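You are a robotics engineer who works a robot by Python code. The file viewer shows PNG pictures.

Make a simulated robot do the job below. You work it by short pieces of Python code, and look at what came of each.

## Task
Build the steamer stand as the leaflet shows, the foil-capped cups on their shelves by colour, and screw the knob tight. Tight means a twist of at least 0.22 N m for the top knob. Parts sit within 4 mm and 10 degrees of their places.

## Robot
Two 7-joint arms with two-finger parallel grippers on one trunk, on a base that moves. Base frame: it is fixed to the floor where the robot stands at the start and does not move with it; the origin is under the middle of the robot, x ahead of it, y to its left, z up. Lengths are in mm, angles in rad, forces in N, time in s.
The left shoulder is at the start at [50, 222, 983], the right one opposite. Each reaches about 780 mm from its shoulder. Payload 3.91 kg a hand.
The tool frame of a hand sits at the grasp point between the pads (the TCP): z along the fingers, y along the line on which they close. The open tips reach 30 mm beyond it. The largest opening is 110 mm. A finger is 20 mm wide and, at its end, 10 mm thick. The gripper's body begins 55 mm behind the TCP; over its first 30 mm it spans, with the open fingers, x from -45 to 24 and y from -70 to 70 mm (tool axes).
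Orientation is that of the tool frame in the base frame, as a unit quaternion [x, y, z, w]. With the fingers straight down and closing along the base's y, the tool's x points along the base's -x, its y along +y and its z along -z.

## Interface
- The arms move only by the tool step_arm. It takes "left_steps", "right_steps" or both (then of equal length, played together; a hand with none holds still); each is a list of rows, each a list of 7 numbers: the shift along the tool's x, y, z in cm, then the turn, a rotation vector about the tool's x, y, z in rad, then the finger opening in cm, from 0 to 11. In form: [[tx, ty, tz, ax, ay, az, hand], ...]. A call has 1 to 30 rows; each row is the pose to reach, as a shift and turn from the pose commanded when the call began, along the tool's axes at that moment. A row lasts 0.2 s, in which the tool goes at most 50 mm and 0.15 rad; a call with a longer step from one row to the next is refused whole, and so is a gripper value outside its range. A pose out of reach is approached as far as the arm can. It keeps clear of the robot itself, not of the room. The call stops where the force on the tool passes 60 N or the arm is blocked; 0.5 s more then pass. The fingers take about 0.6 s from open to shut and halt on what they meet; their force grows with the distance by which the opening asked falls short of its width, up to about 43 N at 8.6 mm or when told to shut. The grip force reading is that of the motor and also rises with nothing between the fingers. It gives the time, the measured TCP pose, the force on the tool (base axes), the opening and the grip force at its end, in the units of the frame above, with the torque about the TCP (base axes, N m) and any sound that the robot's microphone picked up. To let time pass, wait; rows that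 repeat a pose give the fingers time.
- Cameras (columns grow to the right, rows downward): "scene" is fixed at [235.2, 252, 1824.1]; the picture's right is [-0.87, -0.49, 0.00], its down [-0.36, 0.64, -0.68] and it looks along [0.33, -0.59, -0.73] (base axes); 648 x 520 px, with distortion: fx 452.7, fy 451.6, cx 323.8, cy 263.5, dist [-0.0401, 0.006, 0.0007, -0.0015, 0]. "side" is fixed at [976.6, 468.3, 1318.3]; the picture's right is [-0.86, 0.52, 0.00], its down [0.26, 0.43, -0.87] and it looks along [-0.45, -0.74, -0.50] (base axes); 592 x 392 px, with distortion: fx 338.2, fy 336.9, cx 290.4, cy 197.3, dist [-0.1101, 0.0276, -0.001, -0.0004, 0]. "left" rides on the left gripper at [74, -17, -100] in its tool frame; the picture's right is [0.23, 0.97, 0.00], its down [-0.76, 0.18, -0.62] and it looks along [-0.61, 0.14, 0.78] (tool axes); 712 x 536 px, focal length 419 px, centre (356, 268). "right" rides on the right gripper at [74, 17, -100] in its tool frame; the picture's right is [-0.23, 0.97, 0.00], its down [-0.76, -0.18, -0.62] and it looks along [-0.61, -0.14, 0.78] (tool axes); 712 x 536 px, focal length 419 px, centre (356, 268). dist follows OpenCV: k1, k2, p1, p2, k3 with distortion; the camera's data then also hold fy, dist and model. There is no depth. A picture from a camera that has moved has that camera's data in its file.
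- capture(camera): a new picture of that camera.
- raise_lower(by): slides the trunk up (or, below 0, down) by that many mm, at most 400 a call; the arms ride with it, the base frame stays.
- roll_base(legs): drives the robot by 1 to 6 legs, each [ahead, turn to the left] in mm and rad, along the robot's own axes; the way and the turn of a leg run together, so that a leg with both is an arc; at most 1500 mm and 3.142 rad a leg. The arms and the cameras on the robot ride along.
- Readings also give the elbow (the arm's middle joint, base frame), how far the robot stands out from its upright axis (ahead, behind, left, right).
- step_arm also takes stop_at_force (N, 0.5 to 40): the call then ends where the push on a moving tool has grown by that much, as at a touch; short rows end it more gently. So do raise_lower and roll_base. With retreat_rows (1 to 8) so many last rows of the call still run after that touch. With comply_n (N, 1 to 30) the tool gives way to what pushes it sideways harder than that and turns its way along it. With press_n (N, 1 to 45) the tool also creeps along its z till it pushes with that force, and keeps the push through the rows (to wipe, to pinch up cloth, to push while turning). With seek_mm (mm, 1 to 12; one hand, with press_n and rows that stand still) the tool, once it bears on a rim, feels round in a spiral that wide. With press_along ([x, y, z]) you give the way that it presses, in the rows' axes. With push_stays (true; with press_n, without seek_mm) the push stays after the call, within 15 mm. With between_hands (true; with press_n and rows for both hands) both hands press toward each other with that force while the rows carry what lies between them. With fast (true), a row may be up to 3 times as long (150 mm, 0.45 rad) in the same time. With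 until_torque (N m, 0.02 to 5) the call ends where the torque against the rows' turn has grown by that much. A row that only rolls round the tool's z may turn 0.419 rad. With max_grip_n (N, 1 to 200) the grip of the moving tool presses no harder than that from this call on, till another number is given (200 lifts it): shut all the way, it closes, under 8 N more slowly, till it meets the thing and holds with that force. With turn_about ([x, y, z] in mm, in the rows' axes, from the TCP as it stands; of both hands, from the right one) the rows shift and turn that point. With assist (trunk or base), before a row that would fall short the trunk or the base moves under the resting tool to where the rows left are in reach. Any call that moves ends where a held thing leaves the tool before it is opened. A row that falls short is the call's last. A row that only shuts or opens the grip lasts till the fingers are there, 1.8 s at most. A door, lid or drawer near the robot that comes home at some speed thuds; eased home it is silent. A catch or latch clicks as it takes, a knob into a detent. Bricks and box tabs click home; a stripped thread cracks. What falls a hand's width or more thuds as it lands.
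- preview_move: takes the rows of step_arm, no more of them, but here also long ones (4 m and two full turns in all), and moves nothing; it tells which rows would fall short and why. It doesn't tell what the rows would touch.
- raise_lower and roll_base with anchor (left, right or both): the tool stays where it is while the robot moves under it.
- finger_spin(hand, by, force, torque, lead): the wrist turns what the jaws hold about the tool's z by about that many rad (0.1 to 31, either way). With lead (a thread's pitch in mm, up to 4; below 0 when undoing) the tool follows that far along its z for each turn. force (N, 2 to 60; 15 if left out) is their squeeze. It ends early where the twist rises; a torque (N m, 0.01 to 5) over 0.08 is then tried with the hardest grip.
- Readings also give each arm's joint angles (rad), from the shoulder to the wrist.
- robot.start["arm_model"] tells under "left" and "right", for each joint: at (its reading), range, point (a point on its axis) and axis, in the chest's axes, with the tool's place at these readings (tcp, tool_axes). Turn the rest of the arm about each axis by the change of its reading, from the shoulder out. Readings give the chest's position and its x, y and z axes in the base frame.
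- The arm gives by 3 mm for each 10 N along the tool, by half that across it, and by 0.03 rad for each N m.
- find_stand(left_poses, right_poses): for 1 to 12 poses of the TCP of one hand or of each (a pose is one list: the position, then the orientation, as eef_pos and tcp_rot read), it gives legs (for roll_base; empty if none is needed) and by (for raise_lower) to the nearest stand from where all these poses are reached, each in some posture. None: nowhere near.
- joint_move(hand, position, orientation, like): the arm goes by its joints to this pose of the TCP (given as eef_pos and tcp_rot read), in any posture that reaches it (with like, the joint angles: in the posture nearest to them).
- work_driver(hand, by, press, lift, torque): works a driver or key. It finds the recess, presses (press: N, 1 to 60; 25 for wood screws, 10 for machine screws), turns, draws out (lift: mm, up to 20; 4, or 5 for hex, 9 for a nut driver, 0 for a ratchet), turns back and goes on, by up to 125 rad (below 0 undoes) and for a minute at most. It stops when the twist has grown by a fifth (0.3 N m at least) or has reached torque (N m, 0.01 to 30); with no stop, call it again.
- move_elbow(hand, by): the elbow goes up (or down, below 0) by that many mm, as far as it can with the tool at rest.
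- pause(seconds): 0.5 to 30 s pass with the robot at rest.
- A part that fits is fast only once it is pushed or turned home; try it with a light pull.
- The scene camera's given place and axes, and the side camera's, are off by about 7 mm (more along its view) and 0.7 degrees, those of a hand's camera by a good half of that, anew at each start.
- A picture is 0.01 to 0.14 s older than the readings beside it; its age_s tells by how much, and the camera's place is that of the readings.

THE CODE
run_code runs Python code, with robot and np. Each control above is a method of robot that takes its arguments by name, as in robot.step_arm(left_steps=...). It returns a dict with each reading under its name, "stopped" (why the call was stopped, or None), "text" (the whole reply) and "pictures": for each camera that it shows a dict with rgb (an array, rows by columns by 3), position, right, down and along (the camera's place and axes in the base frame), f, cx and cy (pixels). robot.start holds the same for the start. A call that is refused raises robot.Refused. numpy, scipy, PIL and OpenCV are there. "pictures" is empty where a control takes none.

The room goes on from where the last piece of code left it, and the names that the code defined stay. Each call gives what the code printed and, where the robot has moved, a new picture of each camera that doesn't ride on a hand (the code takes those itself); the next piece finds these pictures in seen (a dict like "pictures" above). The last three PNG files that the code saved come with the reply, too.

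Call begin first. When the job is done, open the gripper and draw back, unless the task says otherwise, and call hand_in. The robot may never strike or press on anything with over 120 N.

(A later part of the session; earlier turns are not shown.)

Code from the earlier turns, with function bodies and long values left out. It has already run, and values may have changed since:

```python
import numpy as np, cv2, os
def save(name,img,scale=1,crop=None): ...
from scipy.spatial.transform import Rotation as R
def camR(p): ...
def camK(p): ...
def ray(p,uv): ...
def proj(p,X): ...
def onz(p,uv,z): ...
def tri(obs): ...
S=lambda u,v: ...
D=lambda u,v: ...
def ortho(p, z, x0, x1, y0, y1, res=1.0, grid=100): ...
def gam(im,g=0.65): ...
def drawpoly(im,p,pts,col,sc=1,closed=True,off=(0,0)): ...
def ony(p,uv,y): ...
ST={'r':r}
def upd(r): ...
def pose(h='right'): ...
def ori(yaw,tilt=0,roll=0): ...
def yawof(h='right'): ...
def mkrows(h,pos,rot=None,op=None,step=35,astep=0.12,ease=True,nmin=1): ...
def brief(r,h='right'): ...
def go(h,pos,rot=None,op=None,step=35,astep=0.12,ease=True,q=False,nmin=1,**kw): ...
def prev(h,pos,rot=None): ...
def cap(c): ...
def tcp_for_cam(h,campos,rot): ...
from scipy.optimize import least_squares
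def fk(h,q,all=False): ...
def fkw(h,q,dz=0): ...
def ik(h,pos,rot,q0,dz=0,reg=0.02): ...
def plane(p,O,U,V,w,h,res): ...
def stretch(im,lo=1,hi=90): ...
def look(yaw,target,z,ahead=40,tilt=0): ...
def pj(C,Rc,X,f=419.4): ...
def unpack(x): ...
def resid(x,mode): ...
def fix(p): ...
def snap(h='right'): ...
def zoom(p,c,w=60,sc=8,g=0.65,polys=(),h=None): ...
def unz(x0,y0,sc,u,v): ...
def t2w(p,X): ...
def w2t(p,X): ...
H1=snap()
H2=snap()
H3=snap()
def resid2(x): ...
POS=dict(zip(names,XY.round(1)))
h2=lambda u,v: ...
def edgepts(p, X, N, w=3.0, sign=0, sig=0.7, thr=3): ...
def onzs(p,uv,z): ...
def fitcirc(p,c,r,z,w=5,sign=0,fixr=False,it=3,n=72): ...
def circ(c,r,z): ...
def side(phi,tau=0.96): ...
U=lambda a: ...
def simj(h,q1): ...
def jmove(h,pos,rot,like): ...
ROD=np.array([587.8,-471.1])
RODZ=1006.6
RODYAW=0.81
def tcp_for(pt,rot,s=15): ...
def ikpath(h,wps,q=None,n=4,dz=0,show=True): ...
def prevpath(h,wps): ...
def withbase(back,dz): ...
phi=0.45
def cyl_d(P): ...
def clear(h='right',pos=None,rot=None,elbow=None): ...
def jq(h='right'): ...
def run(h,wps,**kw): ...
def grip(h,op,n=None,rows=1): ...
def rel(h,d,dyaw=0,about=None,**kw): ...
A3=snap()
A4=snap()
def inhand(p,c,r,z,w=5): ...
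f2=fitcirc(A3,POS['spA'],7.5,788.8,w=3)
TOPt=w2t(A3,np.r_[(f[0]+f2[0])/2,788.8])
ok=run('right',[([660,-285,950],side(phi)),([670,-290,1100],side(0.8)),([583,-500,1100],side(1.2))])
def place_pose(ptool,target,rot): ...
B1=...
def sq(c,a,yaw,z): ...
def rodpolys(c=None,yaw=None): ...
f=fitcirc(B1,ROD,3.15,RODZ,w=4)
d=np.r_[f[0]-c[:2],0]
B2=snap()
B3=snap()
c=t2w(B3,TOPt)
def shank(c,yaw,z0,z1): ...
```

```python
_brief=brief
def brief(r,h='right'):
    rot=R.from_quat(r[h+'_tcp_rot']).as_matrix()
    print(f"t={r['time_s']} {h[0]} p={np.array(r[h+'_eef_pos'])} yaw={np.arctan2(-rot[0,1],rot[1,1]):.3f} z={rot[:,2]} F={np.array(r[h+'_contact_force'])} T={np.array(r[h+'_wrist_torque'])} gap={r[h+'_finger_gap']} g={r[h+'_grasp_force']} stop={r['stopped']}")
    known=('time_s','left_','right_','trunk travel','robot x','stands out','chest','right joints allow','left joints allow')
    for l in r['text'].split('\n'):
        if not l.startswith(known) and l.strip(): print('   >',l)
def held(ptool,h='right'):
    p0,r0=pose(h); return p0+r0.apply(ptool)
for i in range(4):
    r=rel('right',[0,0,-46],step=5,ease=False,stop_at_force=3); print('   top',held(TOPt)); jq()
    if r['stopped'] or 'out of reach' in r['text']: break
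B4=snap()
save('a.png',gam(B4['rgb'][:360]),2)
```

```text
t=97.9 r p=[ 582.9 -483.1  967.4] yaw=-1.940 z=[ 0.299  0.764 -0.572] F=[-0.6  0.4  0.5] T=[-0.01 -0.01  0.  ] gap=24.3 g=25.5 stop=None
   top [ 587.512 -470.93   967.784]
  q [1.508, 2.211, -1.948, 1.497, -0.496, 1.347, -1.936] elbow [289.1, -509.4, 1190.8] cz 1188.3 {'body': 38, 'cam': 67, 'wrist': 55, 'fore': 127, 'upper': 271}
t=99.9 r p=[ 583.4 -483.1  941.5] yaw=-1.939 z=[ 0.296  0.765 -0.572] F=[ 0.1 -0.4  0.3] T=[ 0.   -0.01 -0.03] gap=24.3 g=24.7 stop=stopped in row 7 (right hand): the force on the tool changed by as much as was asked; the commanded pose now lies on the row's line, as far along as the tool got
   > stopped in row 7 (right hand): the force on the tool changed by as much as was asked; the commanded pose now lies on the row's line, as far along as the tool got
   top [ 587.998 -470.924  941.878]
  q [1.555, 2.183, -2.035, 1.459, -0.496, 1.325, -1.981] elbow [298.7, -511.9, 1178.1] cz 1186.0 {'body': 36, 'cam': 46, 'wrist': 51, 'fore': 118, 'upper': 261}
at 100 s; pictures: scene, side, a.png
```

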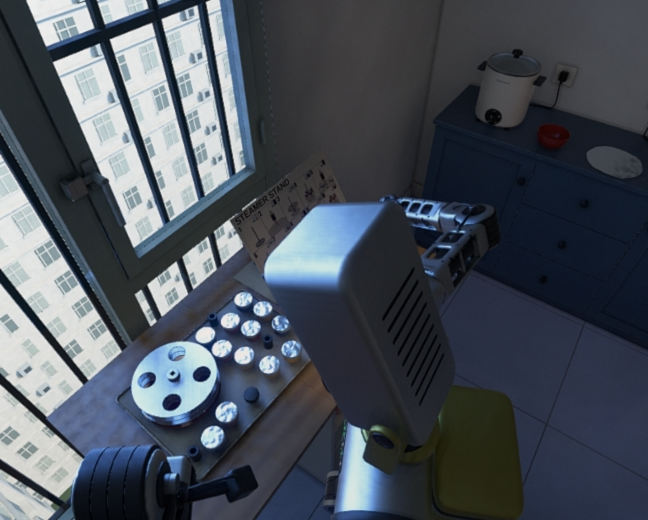

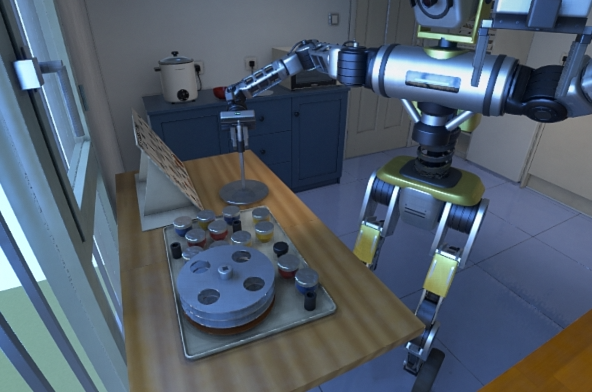

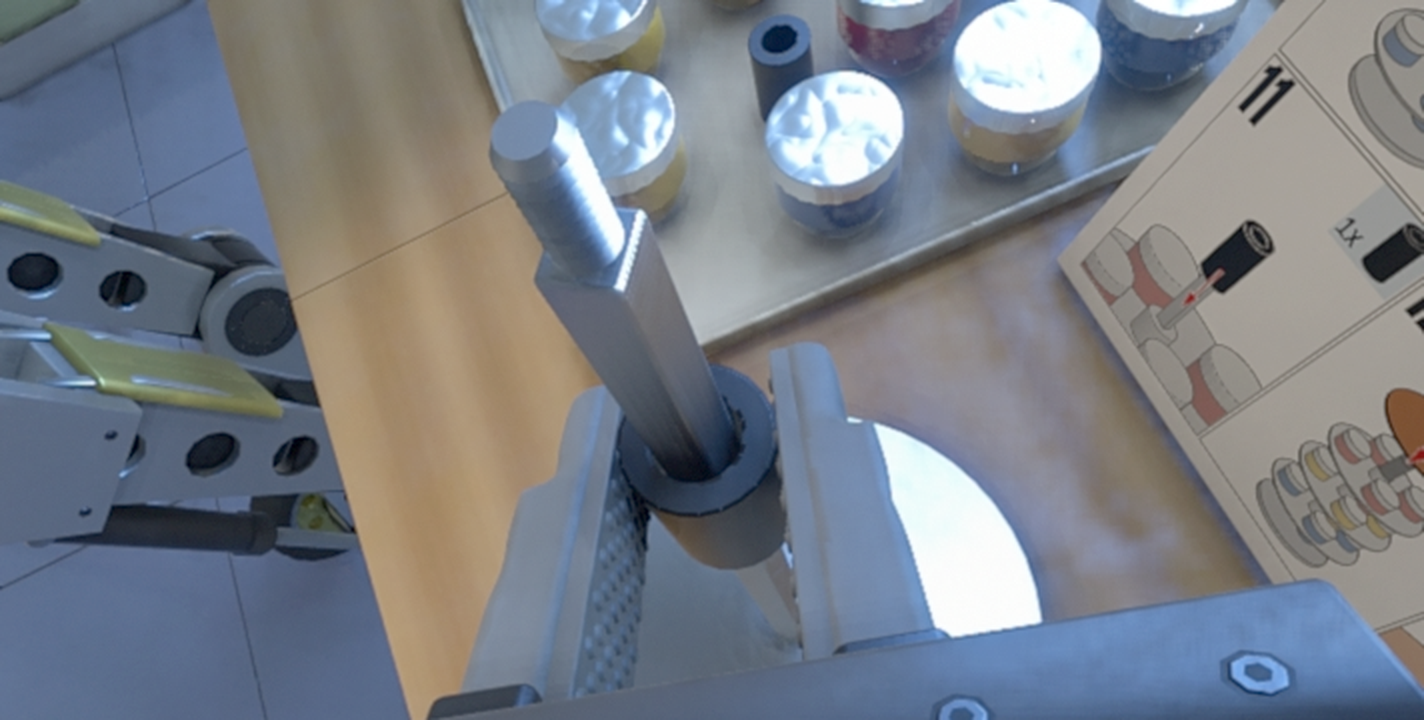

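```python
for i in range(3):
    r=rel('right',[0,0,-42],step=5,ease=False,stop_at_force=5); print('   top',held(TOPt)); jq()
    if r['stopped'] or 'out of reach' in r['text']: break
B4=snap()
save('a.png',gam(B4['rgb'][:360]),2)
```

```text
t=102.1 r p=[ 583.  -484.   898.1] yaw=-1.939 z=[ 0.297  0.766 -0.57 ] F=[1.6 2.5 0.4] T=[-0.01  0.01 -0.03] gap=24.3 g=25.3 stop=None
   top [ 587.591 -471.823  898.507]
  q [1.651, 2.129, -2.22, 1.375, -0.468, 1.285, -2.084] elbow [315.3, -511.4, 1159.9] cz 1186.0 {'body': 37, 'cam': 25, 'wrist': 52, 'fore': 112, 'upper': 243}
t=104.2 r p=[ 584.1 -483.1  855.3] yaw=-1.942 z=[ 0.3    0.764 -0.571] F=[0.7 2.6 0.4] T=[-0.02  0.01  0.01] gap=24.3 g=25.2 stop=None
   top [ 588.73  -470.937  855.691]
  q [1.791, 2.077, -2.433, 1.272, -0.431, 1.258, -2.182] elbow [327.3, -512.4, 1145.2] cz 1186.0 {'body': 35, 'cam': 23, 'wrist': 51, 'fore': 110, 'upper': 229}
t=106.5 r p=[ 582.7 -483.3  815.8] yaw=-1.947 z=[ 0.302  0.763 -0.572] F=[0.  2.3 0.7] T=[ 0.03 -0.02  0.02] gap=24.3 g=25.1 stop=None
   top [ 587.391 -471.16   816.185]
  q [2.131, 2.176, -2.571, 1.148, -0.67, 1.325, -2.128] elbow [324.2, -499.2, 1086.6] cz 1186.5 {'body': 36, 'cam': 23, 'wrist': 51, 'fore': 110, 'upper': 209}
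at 106 s; pictures: scene, side, a.png
```

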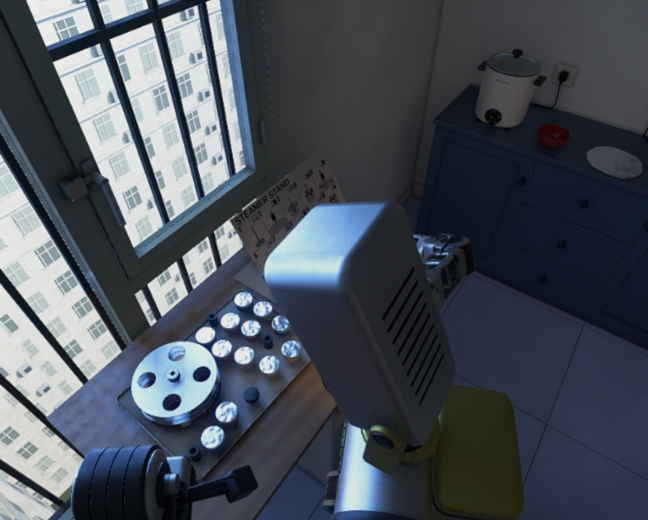

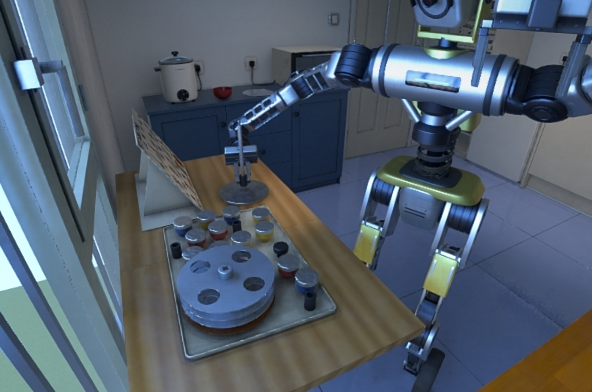

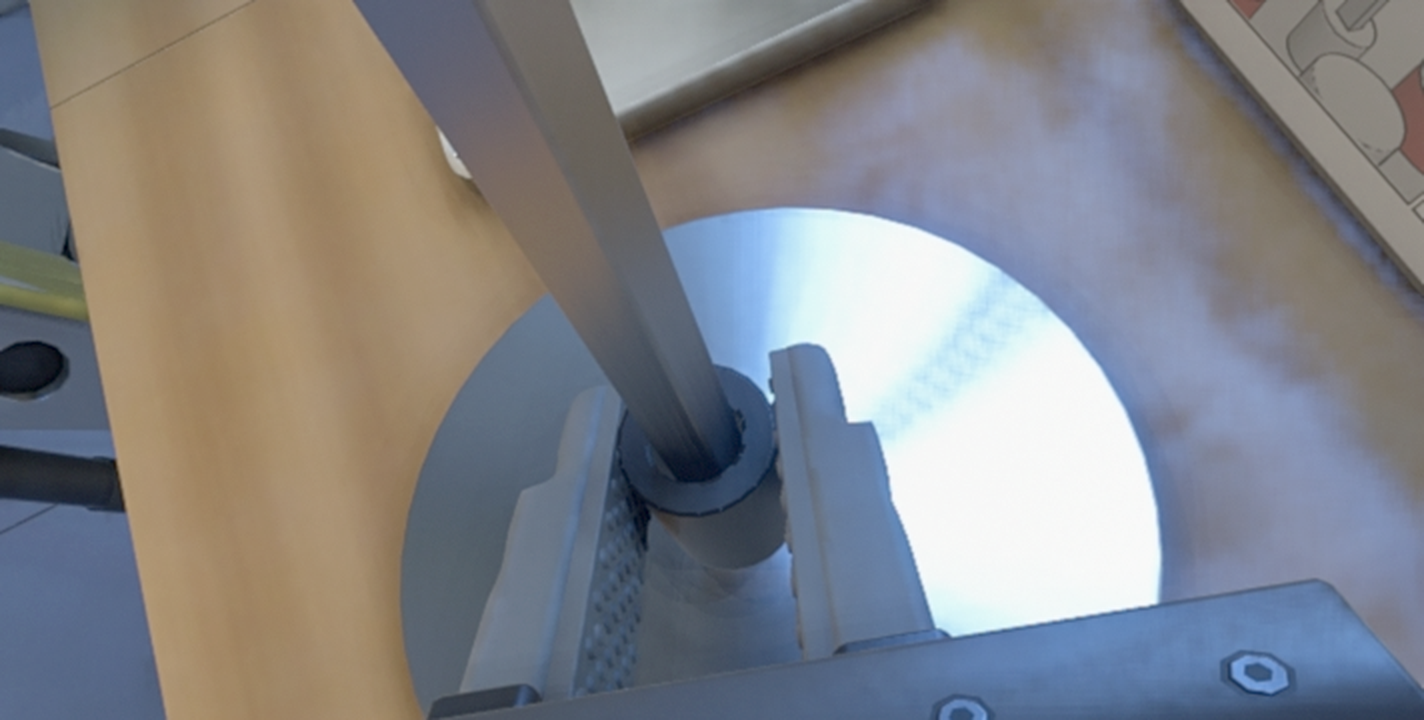

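```python
rel('right',[0.1,0.6,0])
r=rel('right',[0,0,-26],step=2,ease=False,stop_at_force=4); print('   top',held(TOPt)); jq()
B5=snap(); print(t2w(B5,TOPt))
save('a.png',gam(B5['rgb'][:360]),2)
```

```text
t=106.9 r p=[ 582.8 -483.3  815.8] yaw=-1.945 z=[ 0.302  0.762 -0.572] F=[ 1.8  1.6 -0.4] T=[-0.02  0.03 -0.02] gap=24.6 g=24.5 stop=None
t=109.5 r p=[ 583.1 -482.8  799.7] yaw=-1.948 z=[ 0.303  0.762 -0.572] F=[ 0.7 -0.3  1. ] T=[0.02 0.01 0.  ] gap=24.7 g=25.2 stop=stopped in row 10 (right hand): the force on the tool changed by as much as was asked; the commanded pose now lies on the row's line, as far along as the tool got
   > stopped in row 10 (right hand): the force on the tool changed by as much as was asked; the commanded pose now lies on the row's line, as far along as the tool got
   top [ 587.8   -470.663  800.072]
  q [2.33, 2.299, -2.499, 1.091, -0.937, 1.435, -2.054] elbow [319.5, -480.8, 1045.7] cz 1186.4 {'body': 26, 'cam': 22, 'wrist': 50, 'fore': 107, 'upper': 204}
[ 587.824 -470.867  800.689]
at 110 s; pictures: scene, side, a.png
```

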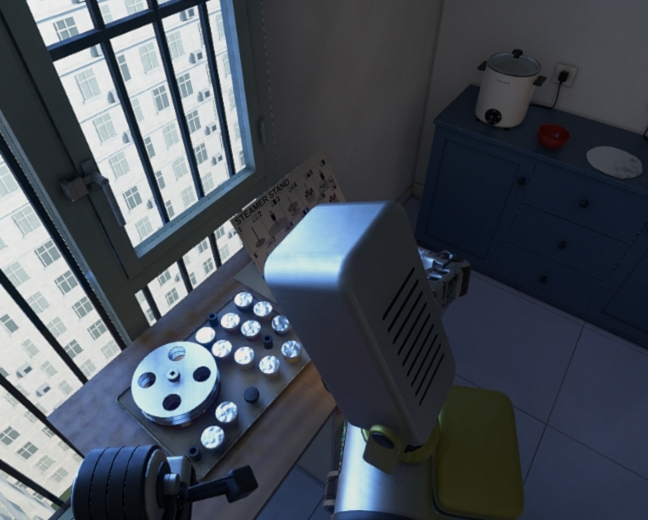

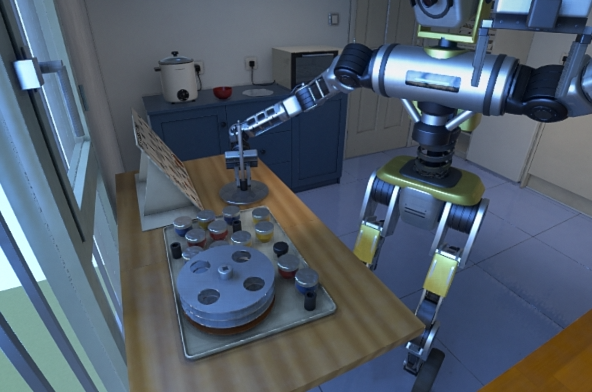

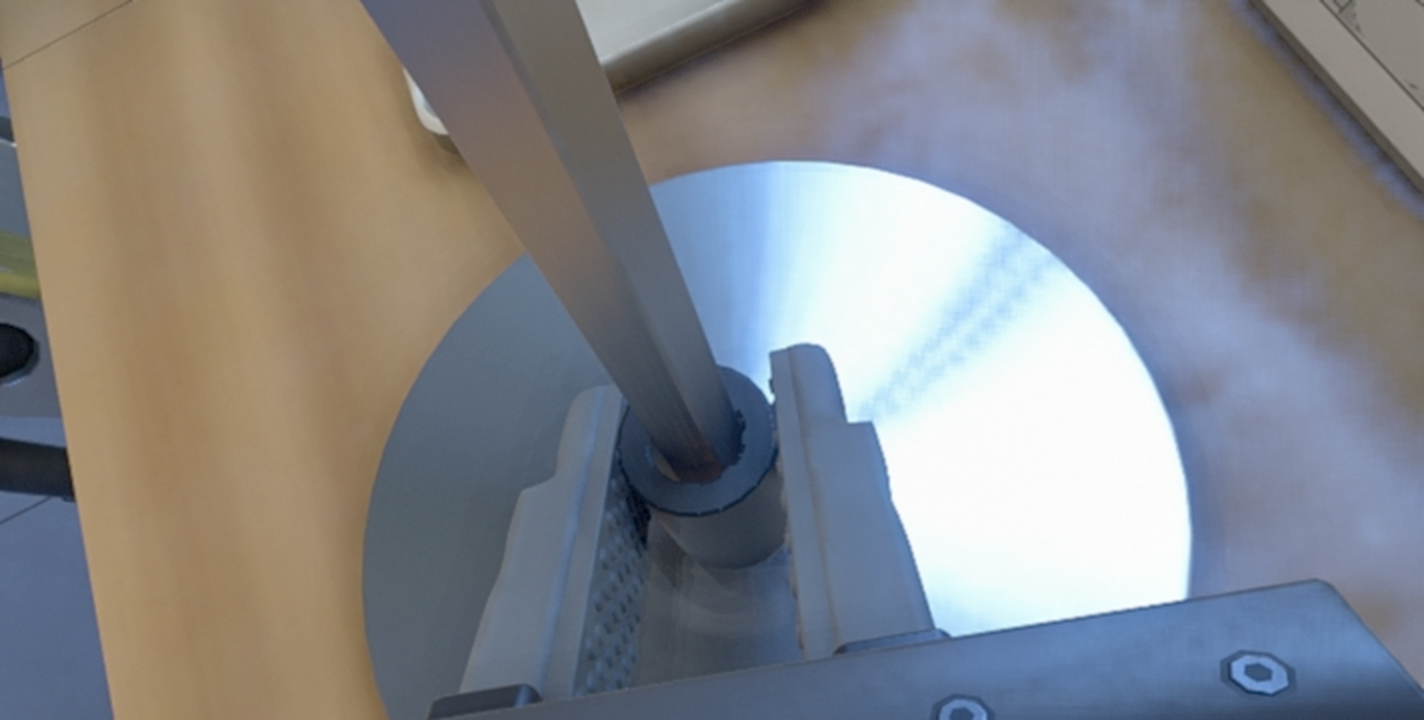

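```python
grip('right',4.4)
rel('right',-45*U(1.2)+[0,0,15],step=15); jq()
C1=snap()
rel('right',[0,0,110]); jq()
rel('right',15*U(1.2)+[0,0,35]); jq(); C2=snap()
rel('right',[0,0,15],dyaw=-0.35,about=ROD); jq(); C3=snap()
save('a.png',gam(C1['rgb'][:360]),2)
save('b.png',np.hstack([zoom(p,proj(p,np.r_[ROD,992])[0],50,7,polys=rodpolys()) for p in (C2,C3)]))
```

```text
t=110.0 r p=[ 580.6 -483.3  800.1] yaw=-1.948 z=[ 0.303  0.762 -0.572] F=[-1.  -0.2 -0.9] T=[ 0.02  0.   -0.02] gap=43.6 g=0.1 stop=None
t=111.5 r p=[ 565.4 -524.7  813.4] yaw=-1.946 z=[ 0.301  0.764 -0.571] F=[-0.8 -0.3  0.6] T=[-0.03  0.01 -0.02] gap=43.6 g=0.1 stop=None
  q [2.36, 2.271, -2.423, 0.915, -0.977, 1.59, -2.122] elbow [326.4, -482.1, 1045.7] cz 1187.7 {'body': 58, 'cam': 67, 'wrist': 82, 'fore': 139, 'upper': 198}
t=113.1 r p=[ 568.1 -523.2  924.6] yaw=-1.948 z=[ 0.303  0.762 -0.572] F=[ 0.2 -0.3 -0.5] T=[-0.01 -0.01  0.01] gap=43.6 g=0.0 stop=None
  q [2.037, 2.293, -2.046, 1.251, -0.895, 1.63, -1.859] elbow [289.1, -496.6, 1094.1] cz 1185.1 {'body': 79, 'cam': 71, 'wrist': 94, 'fore': 150, 'upper': 239}
t=114.4 r p=[ 572.8 -511.1  959.3] yaw=-1.947 z=[ 0.302  0.761 -0.574] F=[0.  0.7 0.6] T=[-0.01  0.   -0.01] gap=43.6 g=0.0 stop=None
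  q [1.965, 2.311, -1.943, 1.372, -0.867, 1.621, -1.756] elbow [278.5, -494.8, 1108.6] cz 1185.1 {'body': 66, 'cam': 79, 'wrist': 82, 'fore': 149, 'upper': 251}
t=115.8 r p=[ 559.3 -503.3  974.3] yaw=-2.294 z=[ 0.542  0.612 -0.577] F=[-0.6  0.4  0.1] T=[ 0.02 -0.02  0.01] gap=43.6 g=0.2 stop=None
  q [1.883, 2.545, -1.845, 1.662, -0.881, 1.339, -1.494] elbow [212.6, -465.7, 1110.8] cz 1185.6 {'body': 68, 'cam': 90, 'wrist': 85, 'fore': 157, 'upper': 292}
at 116 s; pictures: scene, side, a.png, b.png
```

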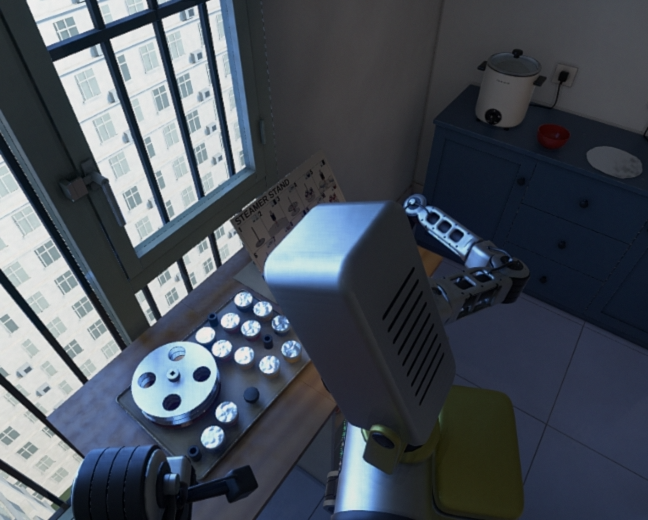

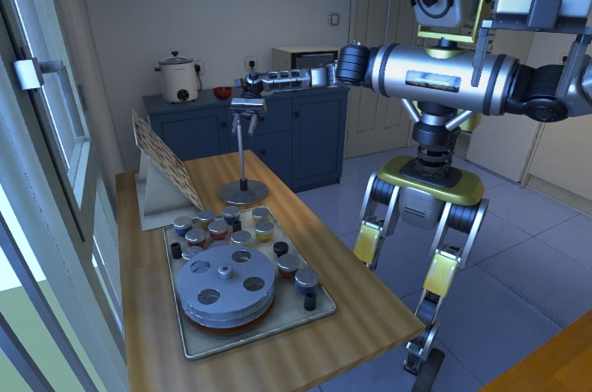

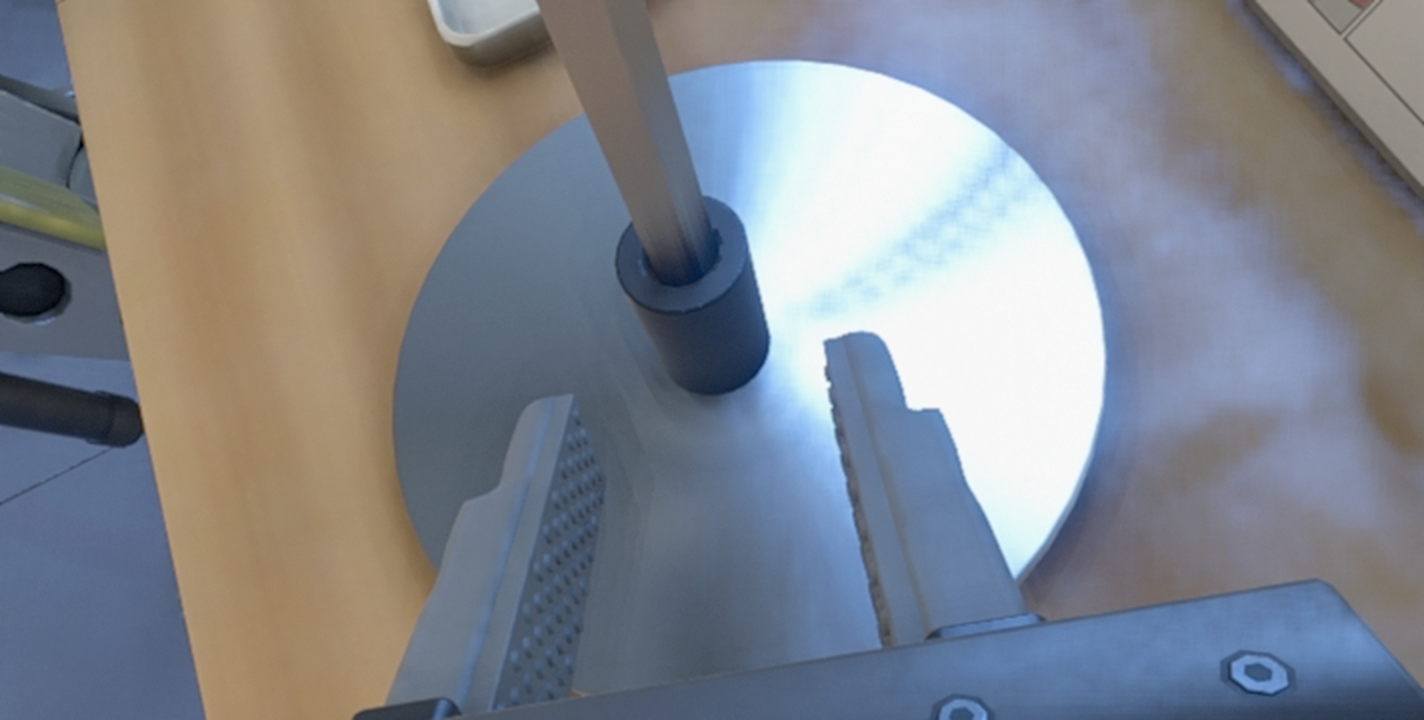

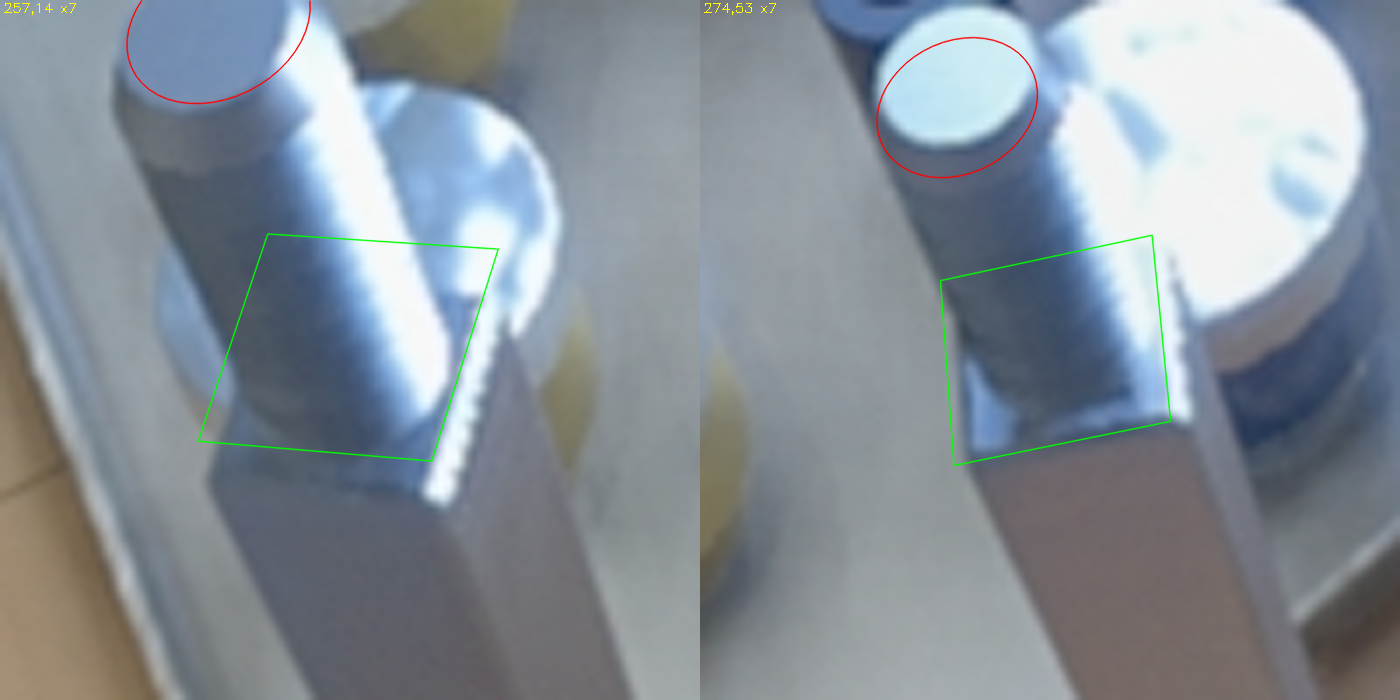

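```python
for p,o,pts in [(C2,(257,14,7),[(208,482),(447,508),(508,305)]),(C3,(274,53,7),[(268,461),(491,424)])]:
    f=fitcirc(p,ROD,3.1,RODZ,w=6); print(f)
    Q=onzs(p,[unz(*o,*u) for u in pts],990.0); e=np.diff(Q,axis=0); print(Q,np.linalg.norm(e,axis=1),np.arctan2(e[:,1],e[:,0])%(np.pi/2),(Q[0]+Q[-1])/2)
STAND=[(8,755,1007),(86,750,766),(13,760,801)]
HUB=np.array([821.6,-43.4]); phi=1.65
g=tcp_for(np.r_[HUB,845.5],side(phi),20)
wps=[([565,-510,1090],side(1.1)),([680,-330,1100],side(1.3)),([800,-110,1080],side(phi)),(g+[0,0,80],side(phi)),(g,side(phi))]
ikpath('right',wps); prevpath('right',wps)
```

```text
(array([ 587.218, -471.159]), np.float64(2.9670613661599274), 61)
[[ 580.837 -470.952  990.   ]
 [ 587.838 -477.901  990.   ]
 [ 594.069 -471.234  990.   ]] [9.864 9.125] [0.789 0.819] [ 587.453 -471.093  990.   ]
(array([ 588.921, -470.079]), np.float64(3.0968873639128534), 72)
[[ 582.472 -469.994  990.   ]
 [ 589.308 -477.084  990.   ]] [9.849] [0.767] [ 585.89  -473.539  990.   ]
[ 565 -510 1090] [ 1.183  2.374 -1.555  1.534 -0.313  1.476 -1.797] 0.0 0.19 elbow [ 260. -492. 1262.]
[ 680 -330 1100] [ 1.194  2.037 -1.283  1.859 -0.485  1.14  -1.377] 0.0 0.53 elbow [ 353. -515. 1234.]
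[ 800 -110 1080] [ 1.298  1.163 -1.189  1.499 -0.855  1.185 -1.111] 0.0 0.82 elbow [ 574. -425. 1156.]
[823. -60. 937.] [ 1.01   0.909 -1.137  1.26  -0.951  1.038 -1.331] 0.0 0.97 elbow [ 596. -372. 1088.]
[823. -60. 857.] [ 0.856  0.782 -1.056  1.064 -0.981  1.036 -1.514] 0.0 0.97 elbow [ 591. -346. 1047.]
9 every row is in reach
at 116 s; pictures: scene, side
```

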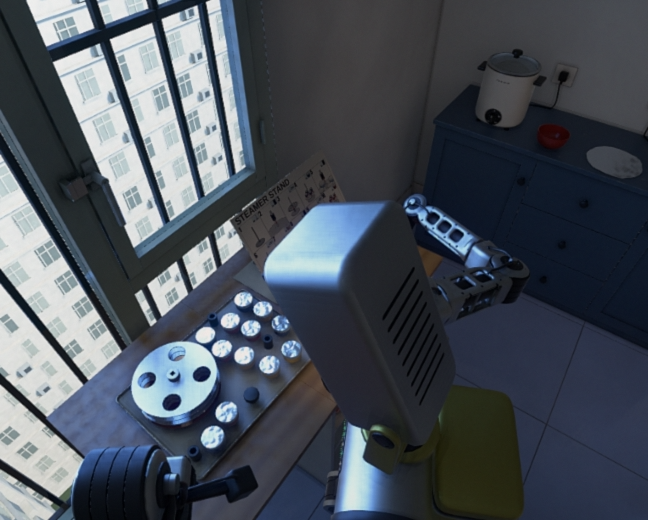

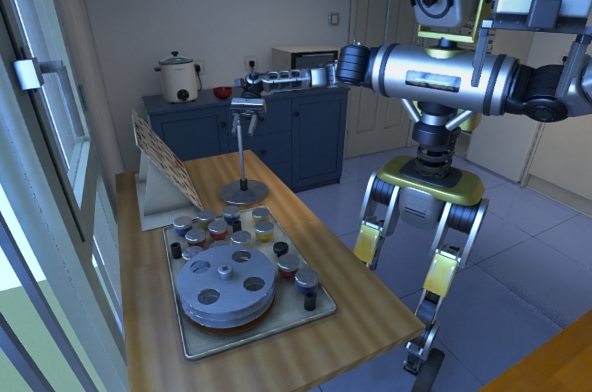

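```python
RODYAW=0.79; ROD=np.array([587.8,-471.0]); SHZ=990.2
def elbow_to(z,h='right'):
    dz=z-ST['r'][h+'_elbow'][2]
    if abs(dz)>8:
        r=upd(robot.move_elbow(hand=h,by=float(dz)))
        if r['stopped'] or 'out of reach' in r['text']: brief(r,h)
    jq(h)
rel('right',[0,0,115],op=5.0); run('right',wps[:1]); elbow_to(1260)
run('right',wps[1:2]); 
if ST['r']['right_elbow'][2]<1260: elbow_to(1280)
run('right',wps[2:3])
```

```text
t=117.5 r p=[ 560.2 -503.9 1090.2] yaw=-2.292 z=[ 0.541  0.612 -0.577] F=[1.  0.2 0.3] T=[-0.01 -0.04 -0.01] gap=49.5 g=0.0 stop=None
t=118.8 r p=[ 563.9 -508.9 1089. ] yaw=-2.045 z=[ 0.375  0.733 -0.568] F=[ 0.4 -0.8 -0.2] T=[0.04 0.06 0.  ] gap=49.5 g=0.1 stop=None
  q [1.71, 2.363, -1.529, 1.534, -0.703, 1.658, -1.464] elbow [248.4, -498.8, 1158.8] cz 1185.7 {'body': 131, 'cam': 190, 'wrist': 150, 'fore': 220, 'upper': 282}
  q [1.236, 2.374, -1.559, 1.532, -0.347, 1.487, -1.765] elbow [256.2, -493.4, 1250.4] cz 1185.3 {'body': 131, 'cam': 190, 'wrist': 150, 'fore': 222, 'upper': 303}
t=122.3 r p=[ 680.4 -330.2 1101.1] yaw=-1.840 z=[ 0.216  0.791 -0.573] F=[-0.5 -0.2  0.8] T=[0.02 0.   0.03] gap=49.5 g=0.0 stop=None
  q [1.096, 2.046, -1.23, 1.852, -0.429, 1.126, -1.424] elbow [352.6, -511.5, 1245.6] cz 1185.3 {'body': 119, 'cam': 188, 'wrist': 126, 'fore': 159, 'upper': 260}
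  q [0.834, 2.1, -1.11, 1.852, -0.258, 1.075, -1.576] elbow [357.6, -503.5, 1284.3] cz 1185.8 {'body': 119, 'cam': 188, 'wrist': 126, 'fore': 159, 'upper': 277}
t=125.7 r p=[ 799.4 -108.6 1077.2] yaw=-1.485 z=[-0.07   0.814 -0.576] F=[-0.9 -0.5  1. ] T=[ 0.03 -0.04 -0.01] gap=49.5 g=0.0 stop=None
  q [0.955, 1.04, -0.672, 1.492, -1.103, 1.354, -1.004] elbow [576.0, -406.3, 1104.1] cz 1185.8 {'body': 289, 'cam': 361, 'wrist': 296, 'fore': 64, 'upper': 54}
at 126 s; pictures: scene, side
```

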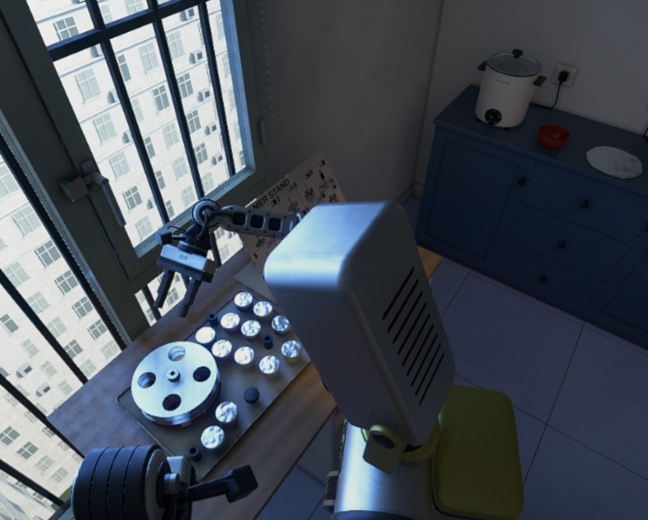

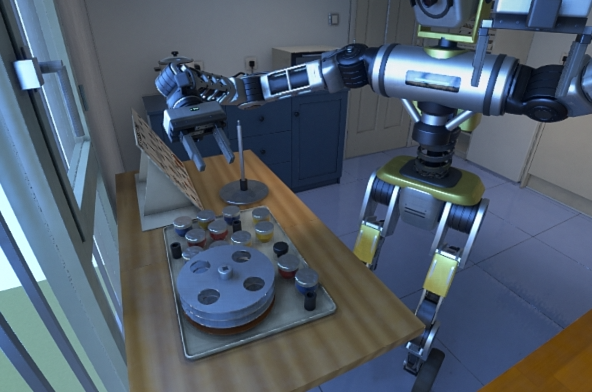

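```python
elbow_to(1220)
run('right',[(g+[0,0,140],side(phi))]); elbow_to(max(1170,ST['r']['right_elbow'][2]))
run('right',[(g+[0,0,55]-15*U(phi),side(phi))])
D1=snap()
def shelfmeas(p,c,zp,zh,a0):
    fh=fitcirc(p,c,14.1,zh,w=5); fp=fitcirc(p,fh[0],101,zp,w=8,n=144); out=[]
    for k in range(4):
        cc=fh[0]+65.3*U(a0+k*np.pi/2)[:2]; f=fitcirc(p,cc,21.6,zp,w=8)
        if f is not None and f[2]>25: d=f[0]-fh[0]; out.append((k,f[0].round(2),round(f[1],2),f[2],round(np.linalg.norm(d),2),round(np.arctan2(d[1],d[0])%(np.pi/2),4)))
    print('hub',fh,'\nplate',fp); [print('  hole',*o) for o in out]
    return fh,fp,out
fh,fp,ho=shelfmeas(D1,HUB,828.5,846.5,0.635)
save('a.png',zoom(D1,(356,180),356,2,h=180,g=1,polys=[(circ(fh[0],14.1,846.5),(255,0,0)),(sq(fh[0],10.5,1.42,846.5),(255,0,0)),(circ(fh[0],101,828.5),(0,255,0))]))
```

```text
q [1.897, 1.15, -2.012, 1.492, -0.499, 1.031, -1.333] elbow [572.4, -422.4, 1218.7] cz 1185.2 {'body': 288, 'cam': 360, 'wrist': 295, 'fore': 167, 'upper': 158}
t=129.3 r p=[821.5 -58.5 997.9] yaw=-1.490 z=[-0.068  0.814 -0.576] F=[-0.4  0.3 -0.1] T=[-0.01  0.    0.04] gap=49.5 g=0.1 stop=None
  q [1.646, 0.967, -1.958, 1.346, -0.428, 0.89, -1.475] elbow [610.9, -378.2, 1192.8] cz 1185.2 {'body': 325, 'cam': 382, 'wrist': 310, 'fore': 157, 'upper': 147}
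  q [1.646, 0.967, -1.958, 1.346, -0.428, 0.89, -1.475] elbow [610.9, -378.2, 1192.8] cz 1185.2 {'body': 325, 'cam': 382, 'wrist': 310, 'fore': 157, 'upper': 147}
t=130.7 r p=[823.5 -75.7 912. ] yaw=-1.489 z=[-0.065  0.818 -0.572] F=[-0.3  0.1  0.6] T=[ 0.01  0.01 -0.02] gap=49.5 g=0.1 stop=None
  q [1.41, 0.922, -1.908, 1.196, -0.344, 0.878, -1.714] elbow [614.3, -363.8, 1146.3] cz 1186.3 {'body': 292, 'cam': 359, 'wrist': 285, 'fore': 124, 'upper': 114}
hub (array([821.593, -42.338]), np.float64(14.32073544675939), 66) 
plate (array([820.876, -41.562]), np.float64(101.0816828351718), 92)
  hole 0 [873.44  -2.75] 21.8 61 65.24 0.6521
  hole 1 [781.94  10.87] 21.77 67 66.36 0.6404
  hole 2 [768.88 -80.75] 21.51 31 65.23 0.6297
at 131 s; pictures: scene, side, a.png
```

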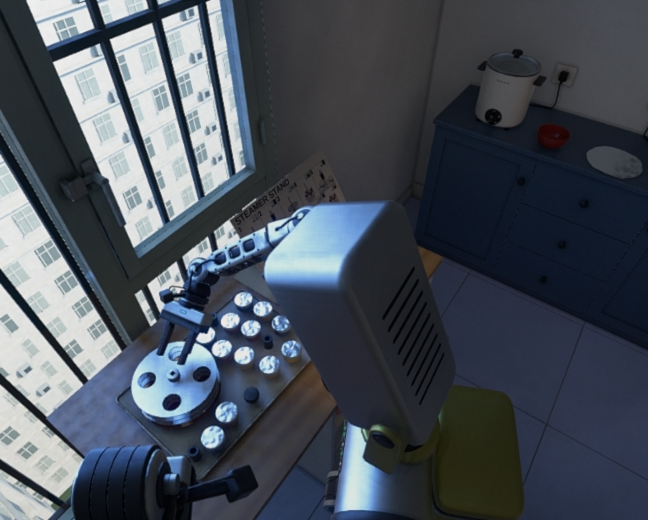

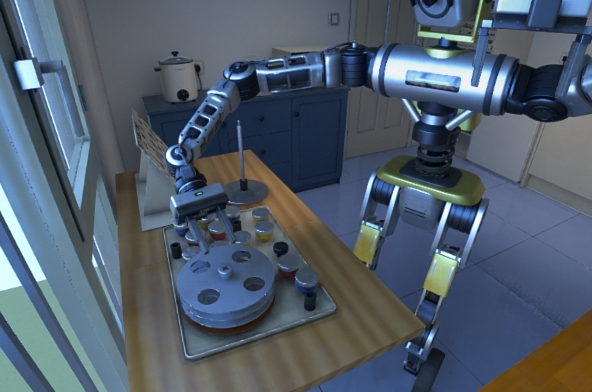

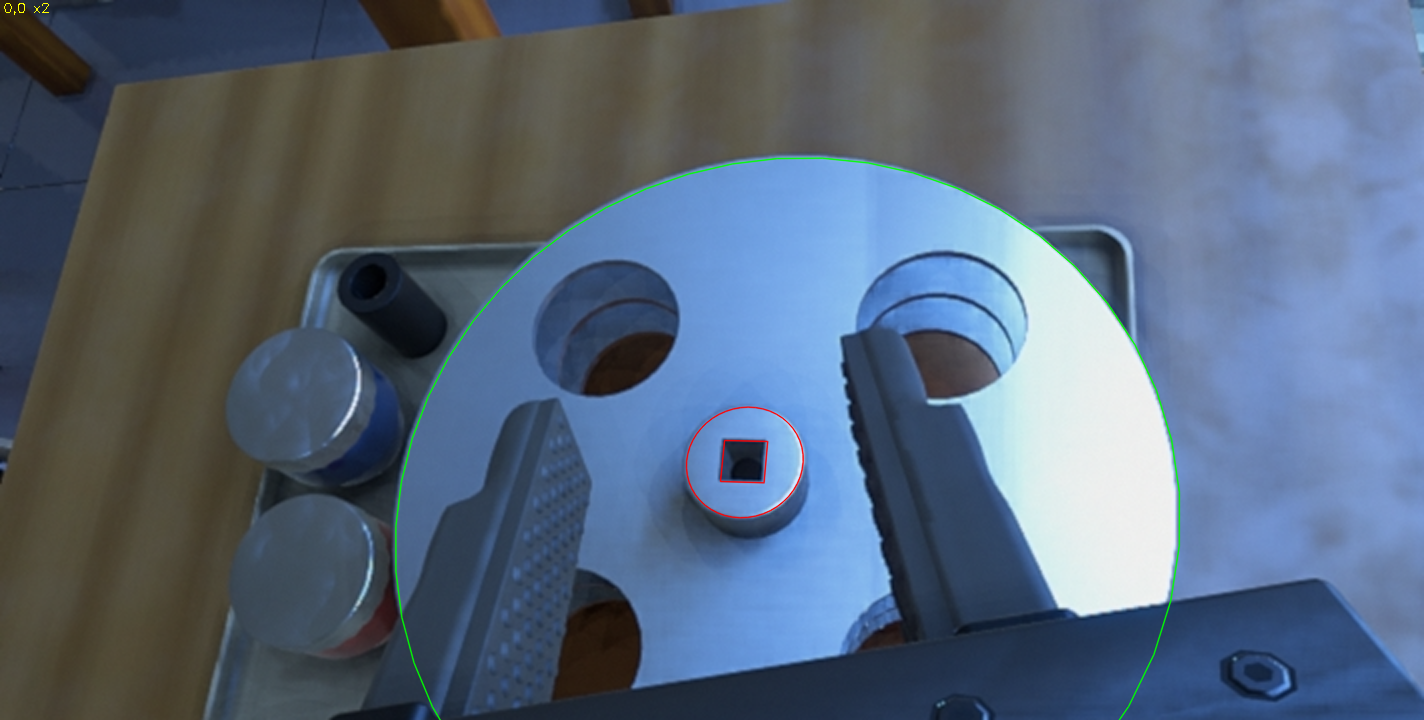

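```python
from scipy.ndimage import gaussian_filter1d
def smoothimg(p):
    if 'sm' not in p: p['sm']=cv2.GaussianBlur(p['rgb'].astype(np.float32),(0,0),0.7)
    return p['sm']
def pjp(p,X):
    Xc=(np.atleast_2d(X)-p['position'])@np.array([p['right'],p['down'],p['along']]).T
    return Xc[:,:2]/Xc[:,2:]*p['f']+[p['cx'],p['cy']]
def handmask(p):
    m=np.zeros(p['rgb'].shape[:2],np.uint8); g=p['gap']/2
    for s in (-1,1):
        for (y1,z0,z1) in [(11,30.5,0),(19,12,-50)]:
            B=np.array([[x,s*y,z] for x in (-11,11) for y in (g-0.5,g+y1) for z in (z0,z1)])
            cv2.fillConvexPoly(m,cv2.convexHull(np.round(pjp(p,t2w(p,B))).astype(np.int32)),1)
    if p['hand']=='right': cv2.fillPoly(m,[np.array([[0,388],[712,275],[712,536],[0,536]])],1)
    else: cv2.fillPoly(m,[np.array([[0,305],[712,410],[712,536],[0,536]])],1)
    return cv2.dilate(m,np.ones((3,3),np.uint8))
def search(p,a,n,w,thr=2.5,mask=None):
    img=smoothimg(p); ts=np.arange(-w,w+.01,0.25)
    q=(a[:,None,:]+ts[None,:,None]*n[:,None,:]).astype(np.float32)
    pr=cv2.remap(img,q[...,0],q[...,1],cv2.INTER_LINEAR,borderMode=cv2.BORDER_REPLICATE)
    g=np.linalg.norm(gaussian_filter1d(pr,1.5,axis=1,order=1),axis=2)*4/1.73
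    k=g.argmax(1); i=np.arange(len(a)); ok=(k>0)&(k<len(ts)-1)&(g[i,k]>thr); k=np.clip(k,1,len(ts)-2)
    d=0.5*(g[i,k-1]-g[i,k+1])/(g[i,k-1]-2*g[i,k]+g[i,k+1]-1e-9); e=a+(ts[k]+np.clip(d,-1,1)*.25)[:,None]*n
    H,W=img.shape[:2]; ok&=(a[:,0]>w+1)&(a[:,0]<W-w-2)&(a[:,1]>w+1)&(a[:,1]<H-w-2)
    if mask is not None: ok&=mask[np.clip(e[:,1].round().astype(int),0,H-1),np.clip(e[:,0].round().astype(int),0,W-1)]==0
    return e,ok
def mcirc(c,r,z,n):
    t=np.linspace(0,2*np.pi,n,endpoint=False); return np.stack([c[0]+r*np.cos(t),c[1]+r*np.sin(t),0*t+z],1),np.stack([-np.sin(t),np.cos(t),0*t],1)
def msq(a,z,n=10):
    P=[];T=[]
    for k in range(4):
        for t in np.linspace(-.36,.36,n): P.append(U(k*np.pi/2)*a/2+U(k*np.pi/2+np.pi/2)*a*t+[0,0,z]);T.append(U(k*np.pi/2+np.pi/2))
    return np.array(P),np.array(T)
DIM=np.array([101.0,21.65,65.4,18.0,14.1,10.5])
def shelfmodel(d=None):   # origin: hub top centre; x along a side of the square
    Rp,rh,rho,hh,rb,a=DIM if d is None else d
    L=[mcirc((0,0),Rp,-hh,120)]+[mcirc(rho*U(np.pi/4+k*np.pi/2),rh,-hh,40) for k in range(4)]+[mcirc((0,0),rb,0,40),msq(a,0,14)]
    return np.vstack([l[0] for l in L]),np.vstack([l[1] for l in L])
def fitmodel(p,model,c,Rm,ws=(8,4,2.5,2),tiltsig=0.05,zsig=3,free=None,ret=False):
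    P,T=model; mask=handmask(p); c=np.array(c,float); c0=c.copy(); R0=Rm
    for w in ws:
        X=c+Rm.apply(P); a=pjp(p,X); t=pjp(p,X+0.3*Rm.apply(T))-a; n=np.stack([t[:,1],-t[:,0]],1); n/=np.linalg.norm(n,axis=1)[:,None]
        e,ok=search(p,a,n,w,mask=mask); RP=Rm.apply(P[ok])
        def f(x):
            r=((pjp(p,c+x[:3]+RP@cv2.Rodrigues(x[3:])[0].T)-e[ok])*n[ok]).sum(1)
            r=np.sign(r)*np.sqrt(np.log1p((r/(0.15*w+0.15))**2))
            dR=(R.from_rotvec(x[3:])*Rm*R0.inv()).as_rotvec()
            return np.r_[r,dR[:2]/tiltsig,dR[2]/0.5,(c[2]+x[2]-c0[2])/zsig]
        s=least_squares(f,np.zeros(6),x_scale=[1,1,1,.01,.01,.01]); c=c+s.x[:3]; Rm=R.from_rotvec(s.x[3:])*Rm
    res=((pjp(p,c+Rm.apply(P[ok]))-e[ok])*n[ok]).sum(1)
    if ret: return c,Rm,e,n,ok
    return c,Rm,int((abs(res)<0.6).sum()),float(np.median(abs(res)))
def Rz(a): return R.from_euler('z',a)
def desc(c,Rm):
    M=Rm.as_matrix(); return f'c={c.round(2)} yaw={np.arctan2(M[1,0],M[0,0]):.4f} up={M[:2,2].round(4)}'
fits=[fitmodel(p,shelfmodel(),np.r_[HUB,846.5],Rz(1.42),ret=True) for p in (H1,H2,H3,D1)]
def fj(x):
    d=np.r_[101.0,x[:5]]; P,T=shelfmodel(d); out=[]
    for i,(p,(c,Rm,e,n,ok)) in enumerate(zip((H1,H2,H3,D1),fits)):
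        y=x[5+6*i:11+6*i]; out.append(((pjp(p,c+y[:3]+(R.from_rotvec(y[3:])*Rm).apply(P[ok]))-e[ok])*n[ok]).sum(1))
    return np.concatenate(out)
s=least_squares(fj,np.r_[DIM[1:],np.zeros(24)],loss='cauchy',f_scale=0.3,x_scale='jac'); print(s.x[:5]); DIM=np.r_[101,s.x[:5]]
for p in (H1,H2,H3,D1):
    c,Rm,n,m=fitmodel(p,shelfmodel(),np.r_[HUB,846.5],Rz(1.42)); print(desc(c,Rm),n,m)
```

```text
[21.705 65.346 17.706 14.357 10.462]
c=[821.6  -42.51 845.8 ] yaw=1.4194 up=[-0.002  0.002] 325 0.15056656508171562
c=[821.75 -43.42 846.24] yaw=1.4260 up=[-0.004 -0.003] 240 0.1362816056007754
c=[821.71 -43.6  845.99] yaw=1.4272 up=[ 0.004 -0.002] 266 0.1515417220370168
c=[821.12 -41.85 846.2 ] yaw=1.4252 up=[ 0.003 -0.004] 214 0.12143397505267792
at 131 s; pictures: none, as the robot has not moved
```

```python
def seek_to(h,p,ptool,target,**kw):
    # move so that the tool point reaches the target, both as measured in picture p
    return rel(h,np.array(target)-t2w(p,ptool),**kw)
c,Rm,n,m=fitmodel(D1,shelfmodel(),np.r_[HUB,846],Rz(1.425))
seek_to('right',D1,[0,0,20],c+[0,0,15],op=4.2,step=15); jq()
D2=snap(); c,Rm,n,m=fitmodel(D2,shelfmodel(),np.r_[HUB,846],Rz(1.425)); print(desc(c,Rm),n,m,c-t2w(D2,[0,0,20]))
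seek_to('right',D2,[0,0,20],c+[0,0,-1.4],step=3,ease=False,stop_at_force=3); jq()
D3=snap(); c,Rm,n,m=fitmodel(D3,shelfmodel(),np.r_[HUB,846],Rz(1.425)); print(desc(c,Rm),n,m,c-t2w(D3,[0,0,20]),w2t(D3,c))
def showmodel(p,model,c,Rm,sc=2,g=0.9):
    im=cv2.resize(gam(p['rgb'][:380],g),None,fx=sc,fy=sc,interpolation=cv2.INTER_CUBIC)
    for u in (pjp(p,c+Rm.apply(model[0]))+.5)*sc-.5: cv2.circle(im,(int(round(u[0])),int(round(u[1]))),1,(255,0,0),-1)
    return im
save('a.png',showmodel(D3,shelfmodel(),c,Rm))
```

```text
t=132.3 r p=[824.6 -57.8 873.8] yaw=-1.495 z=[-0.06   0.818 -0.572] F=[-0.1 -0.6 -1.3] T=[ 0.    0.   -0.02] gap=41.9 g=0.0 stop=None
  q [1.335, 0.833, -1.918, 1.112, -0.278, 0.841, -1.791] elbow [624.7, -342.8, 1125.9] cz 1183.3 {'body': 284, 'cam': 358, 'wrist': 295, 'fore': 124, 'upper': 114}
c=[822.36 -42.38 846.2 ] yaw=1.4222 up=[ 0.001 -0.003] 202 0.17251911090519287 [ -0.631  -0.769 -16.476]
t=134.0 r p=[821.8 -59.1 857.6] yaw=-1.495 z=[-0.06   0.818 -0.572] F=[ 0.2 -0.2  0.2] T=[ 0.02 -0.02 -0.02] gap=41.9 g=0.0 stop=None
  q [1.292, 0.813, -1.899, 1.073, -0.267, 0.843, -1.826] elbow [621.0, -339.8, 1120.7] cz 1183.3 {'body': 274, 'cam': 347, 'wrist': 283, 'fore': 122, 'upper': 112}
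c=[821.59 -42.73 845.64] yaw=1.4225 up=[ 0.002 -0.003] 201 0.20734639963076318 [ 0.996 -0.464 -1.286] [-1.367  0.953 20.296]
at 134 s; pictures: scene, side, a.png
```

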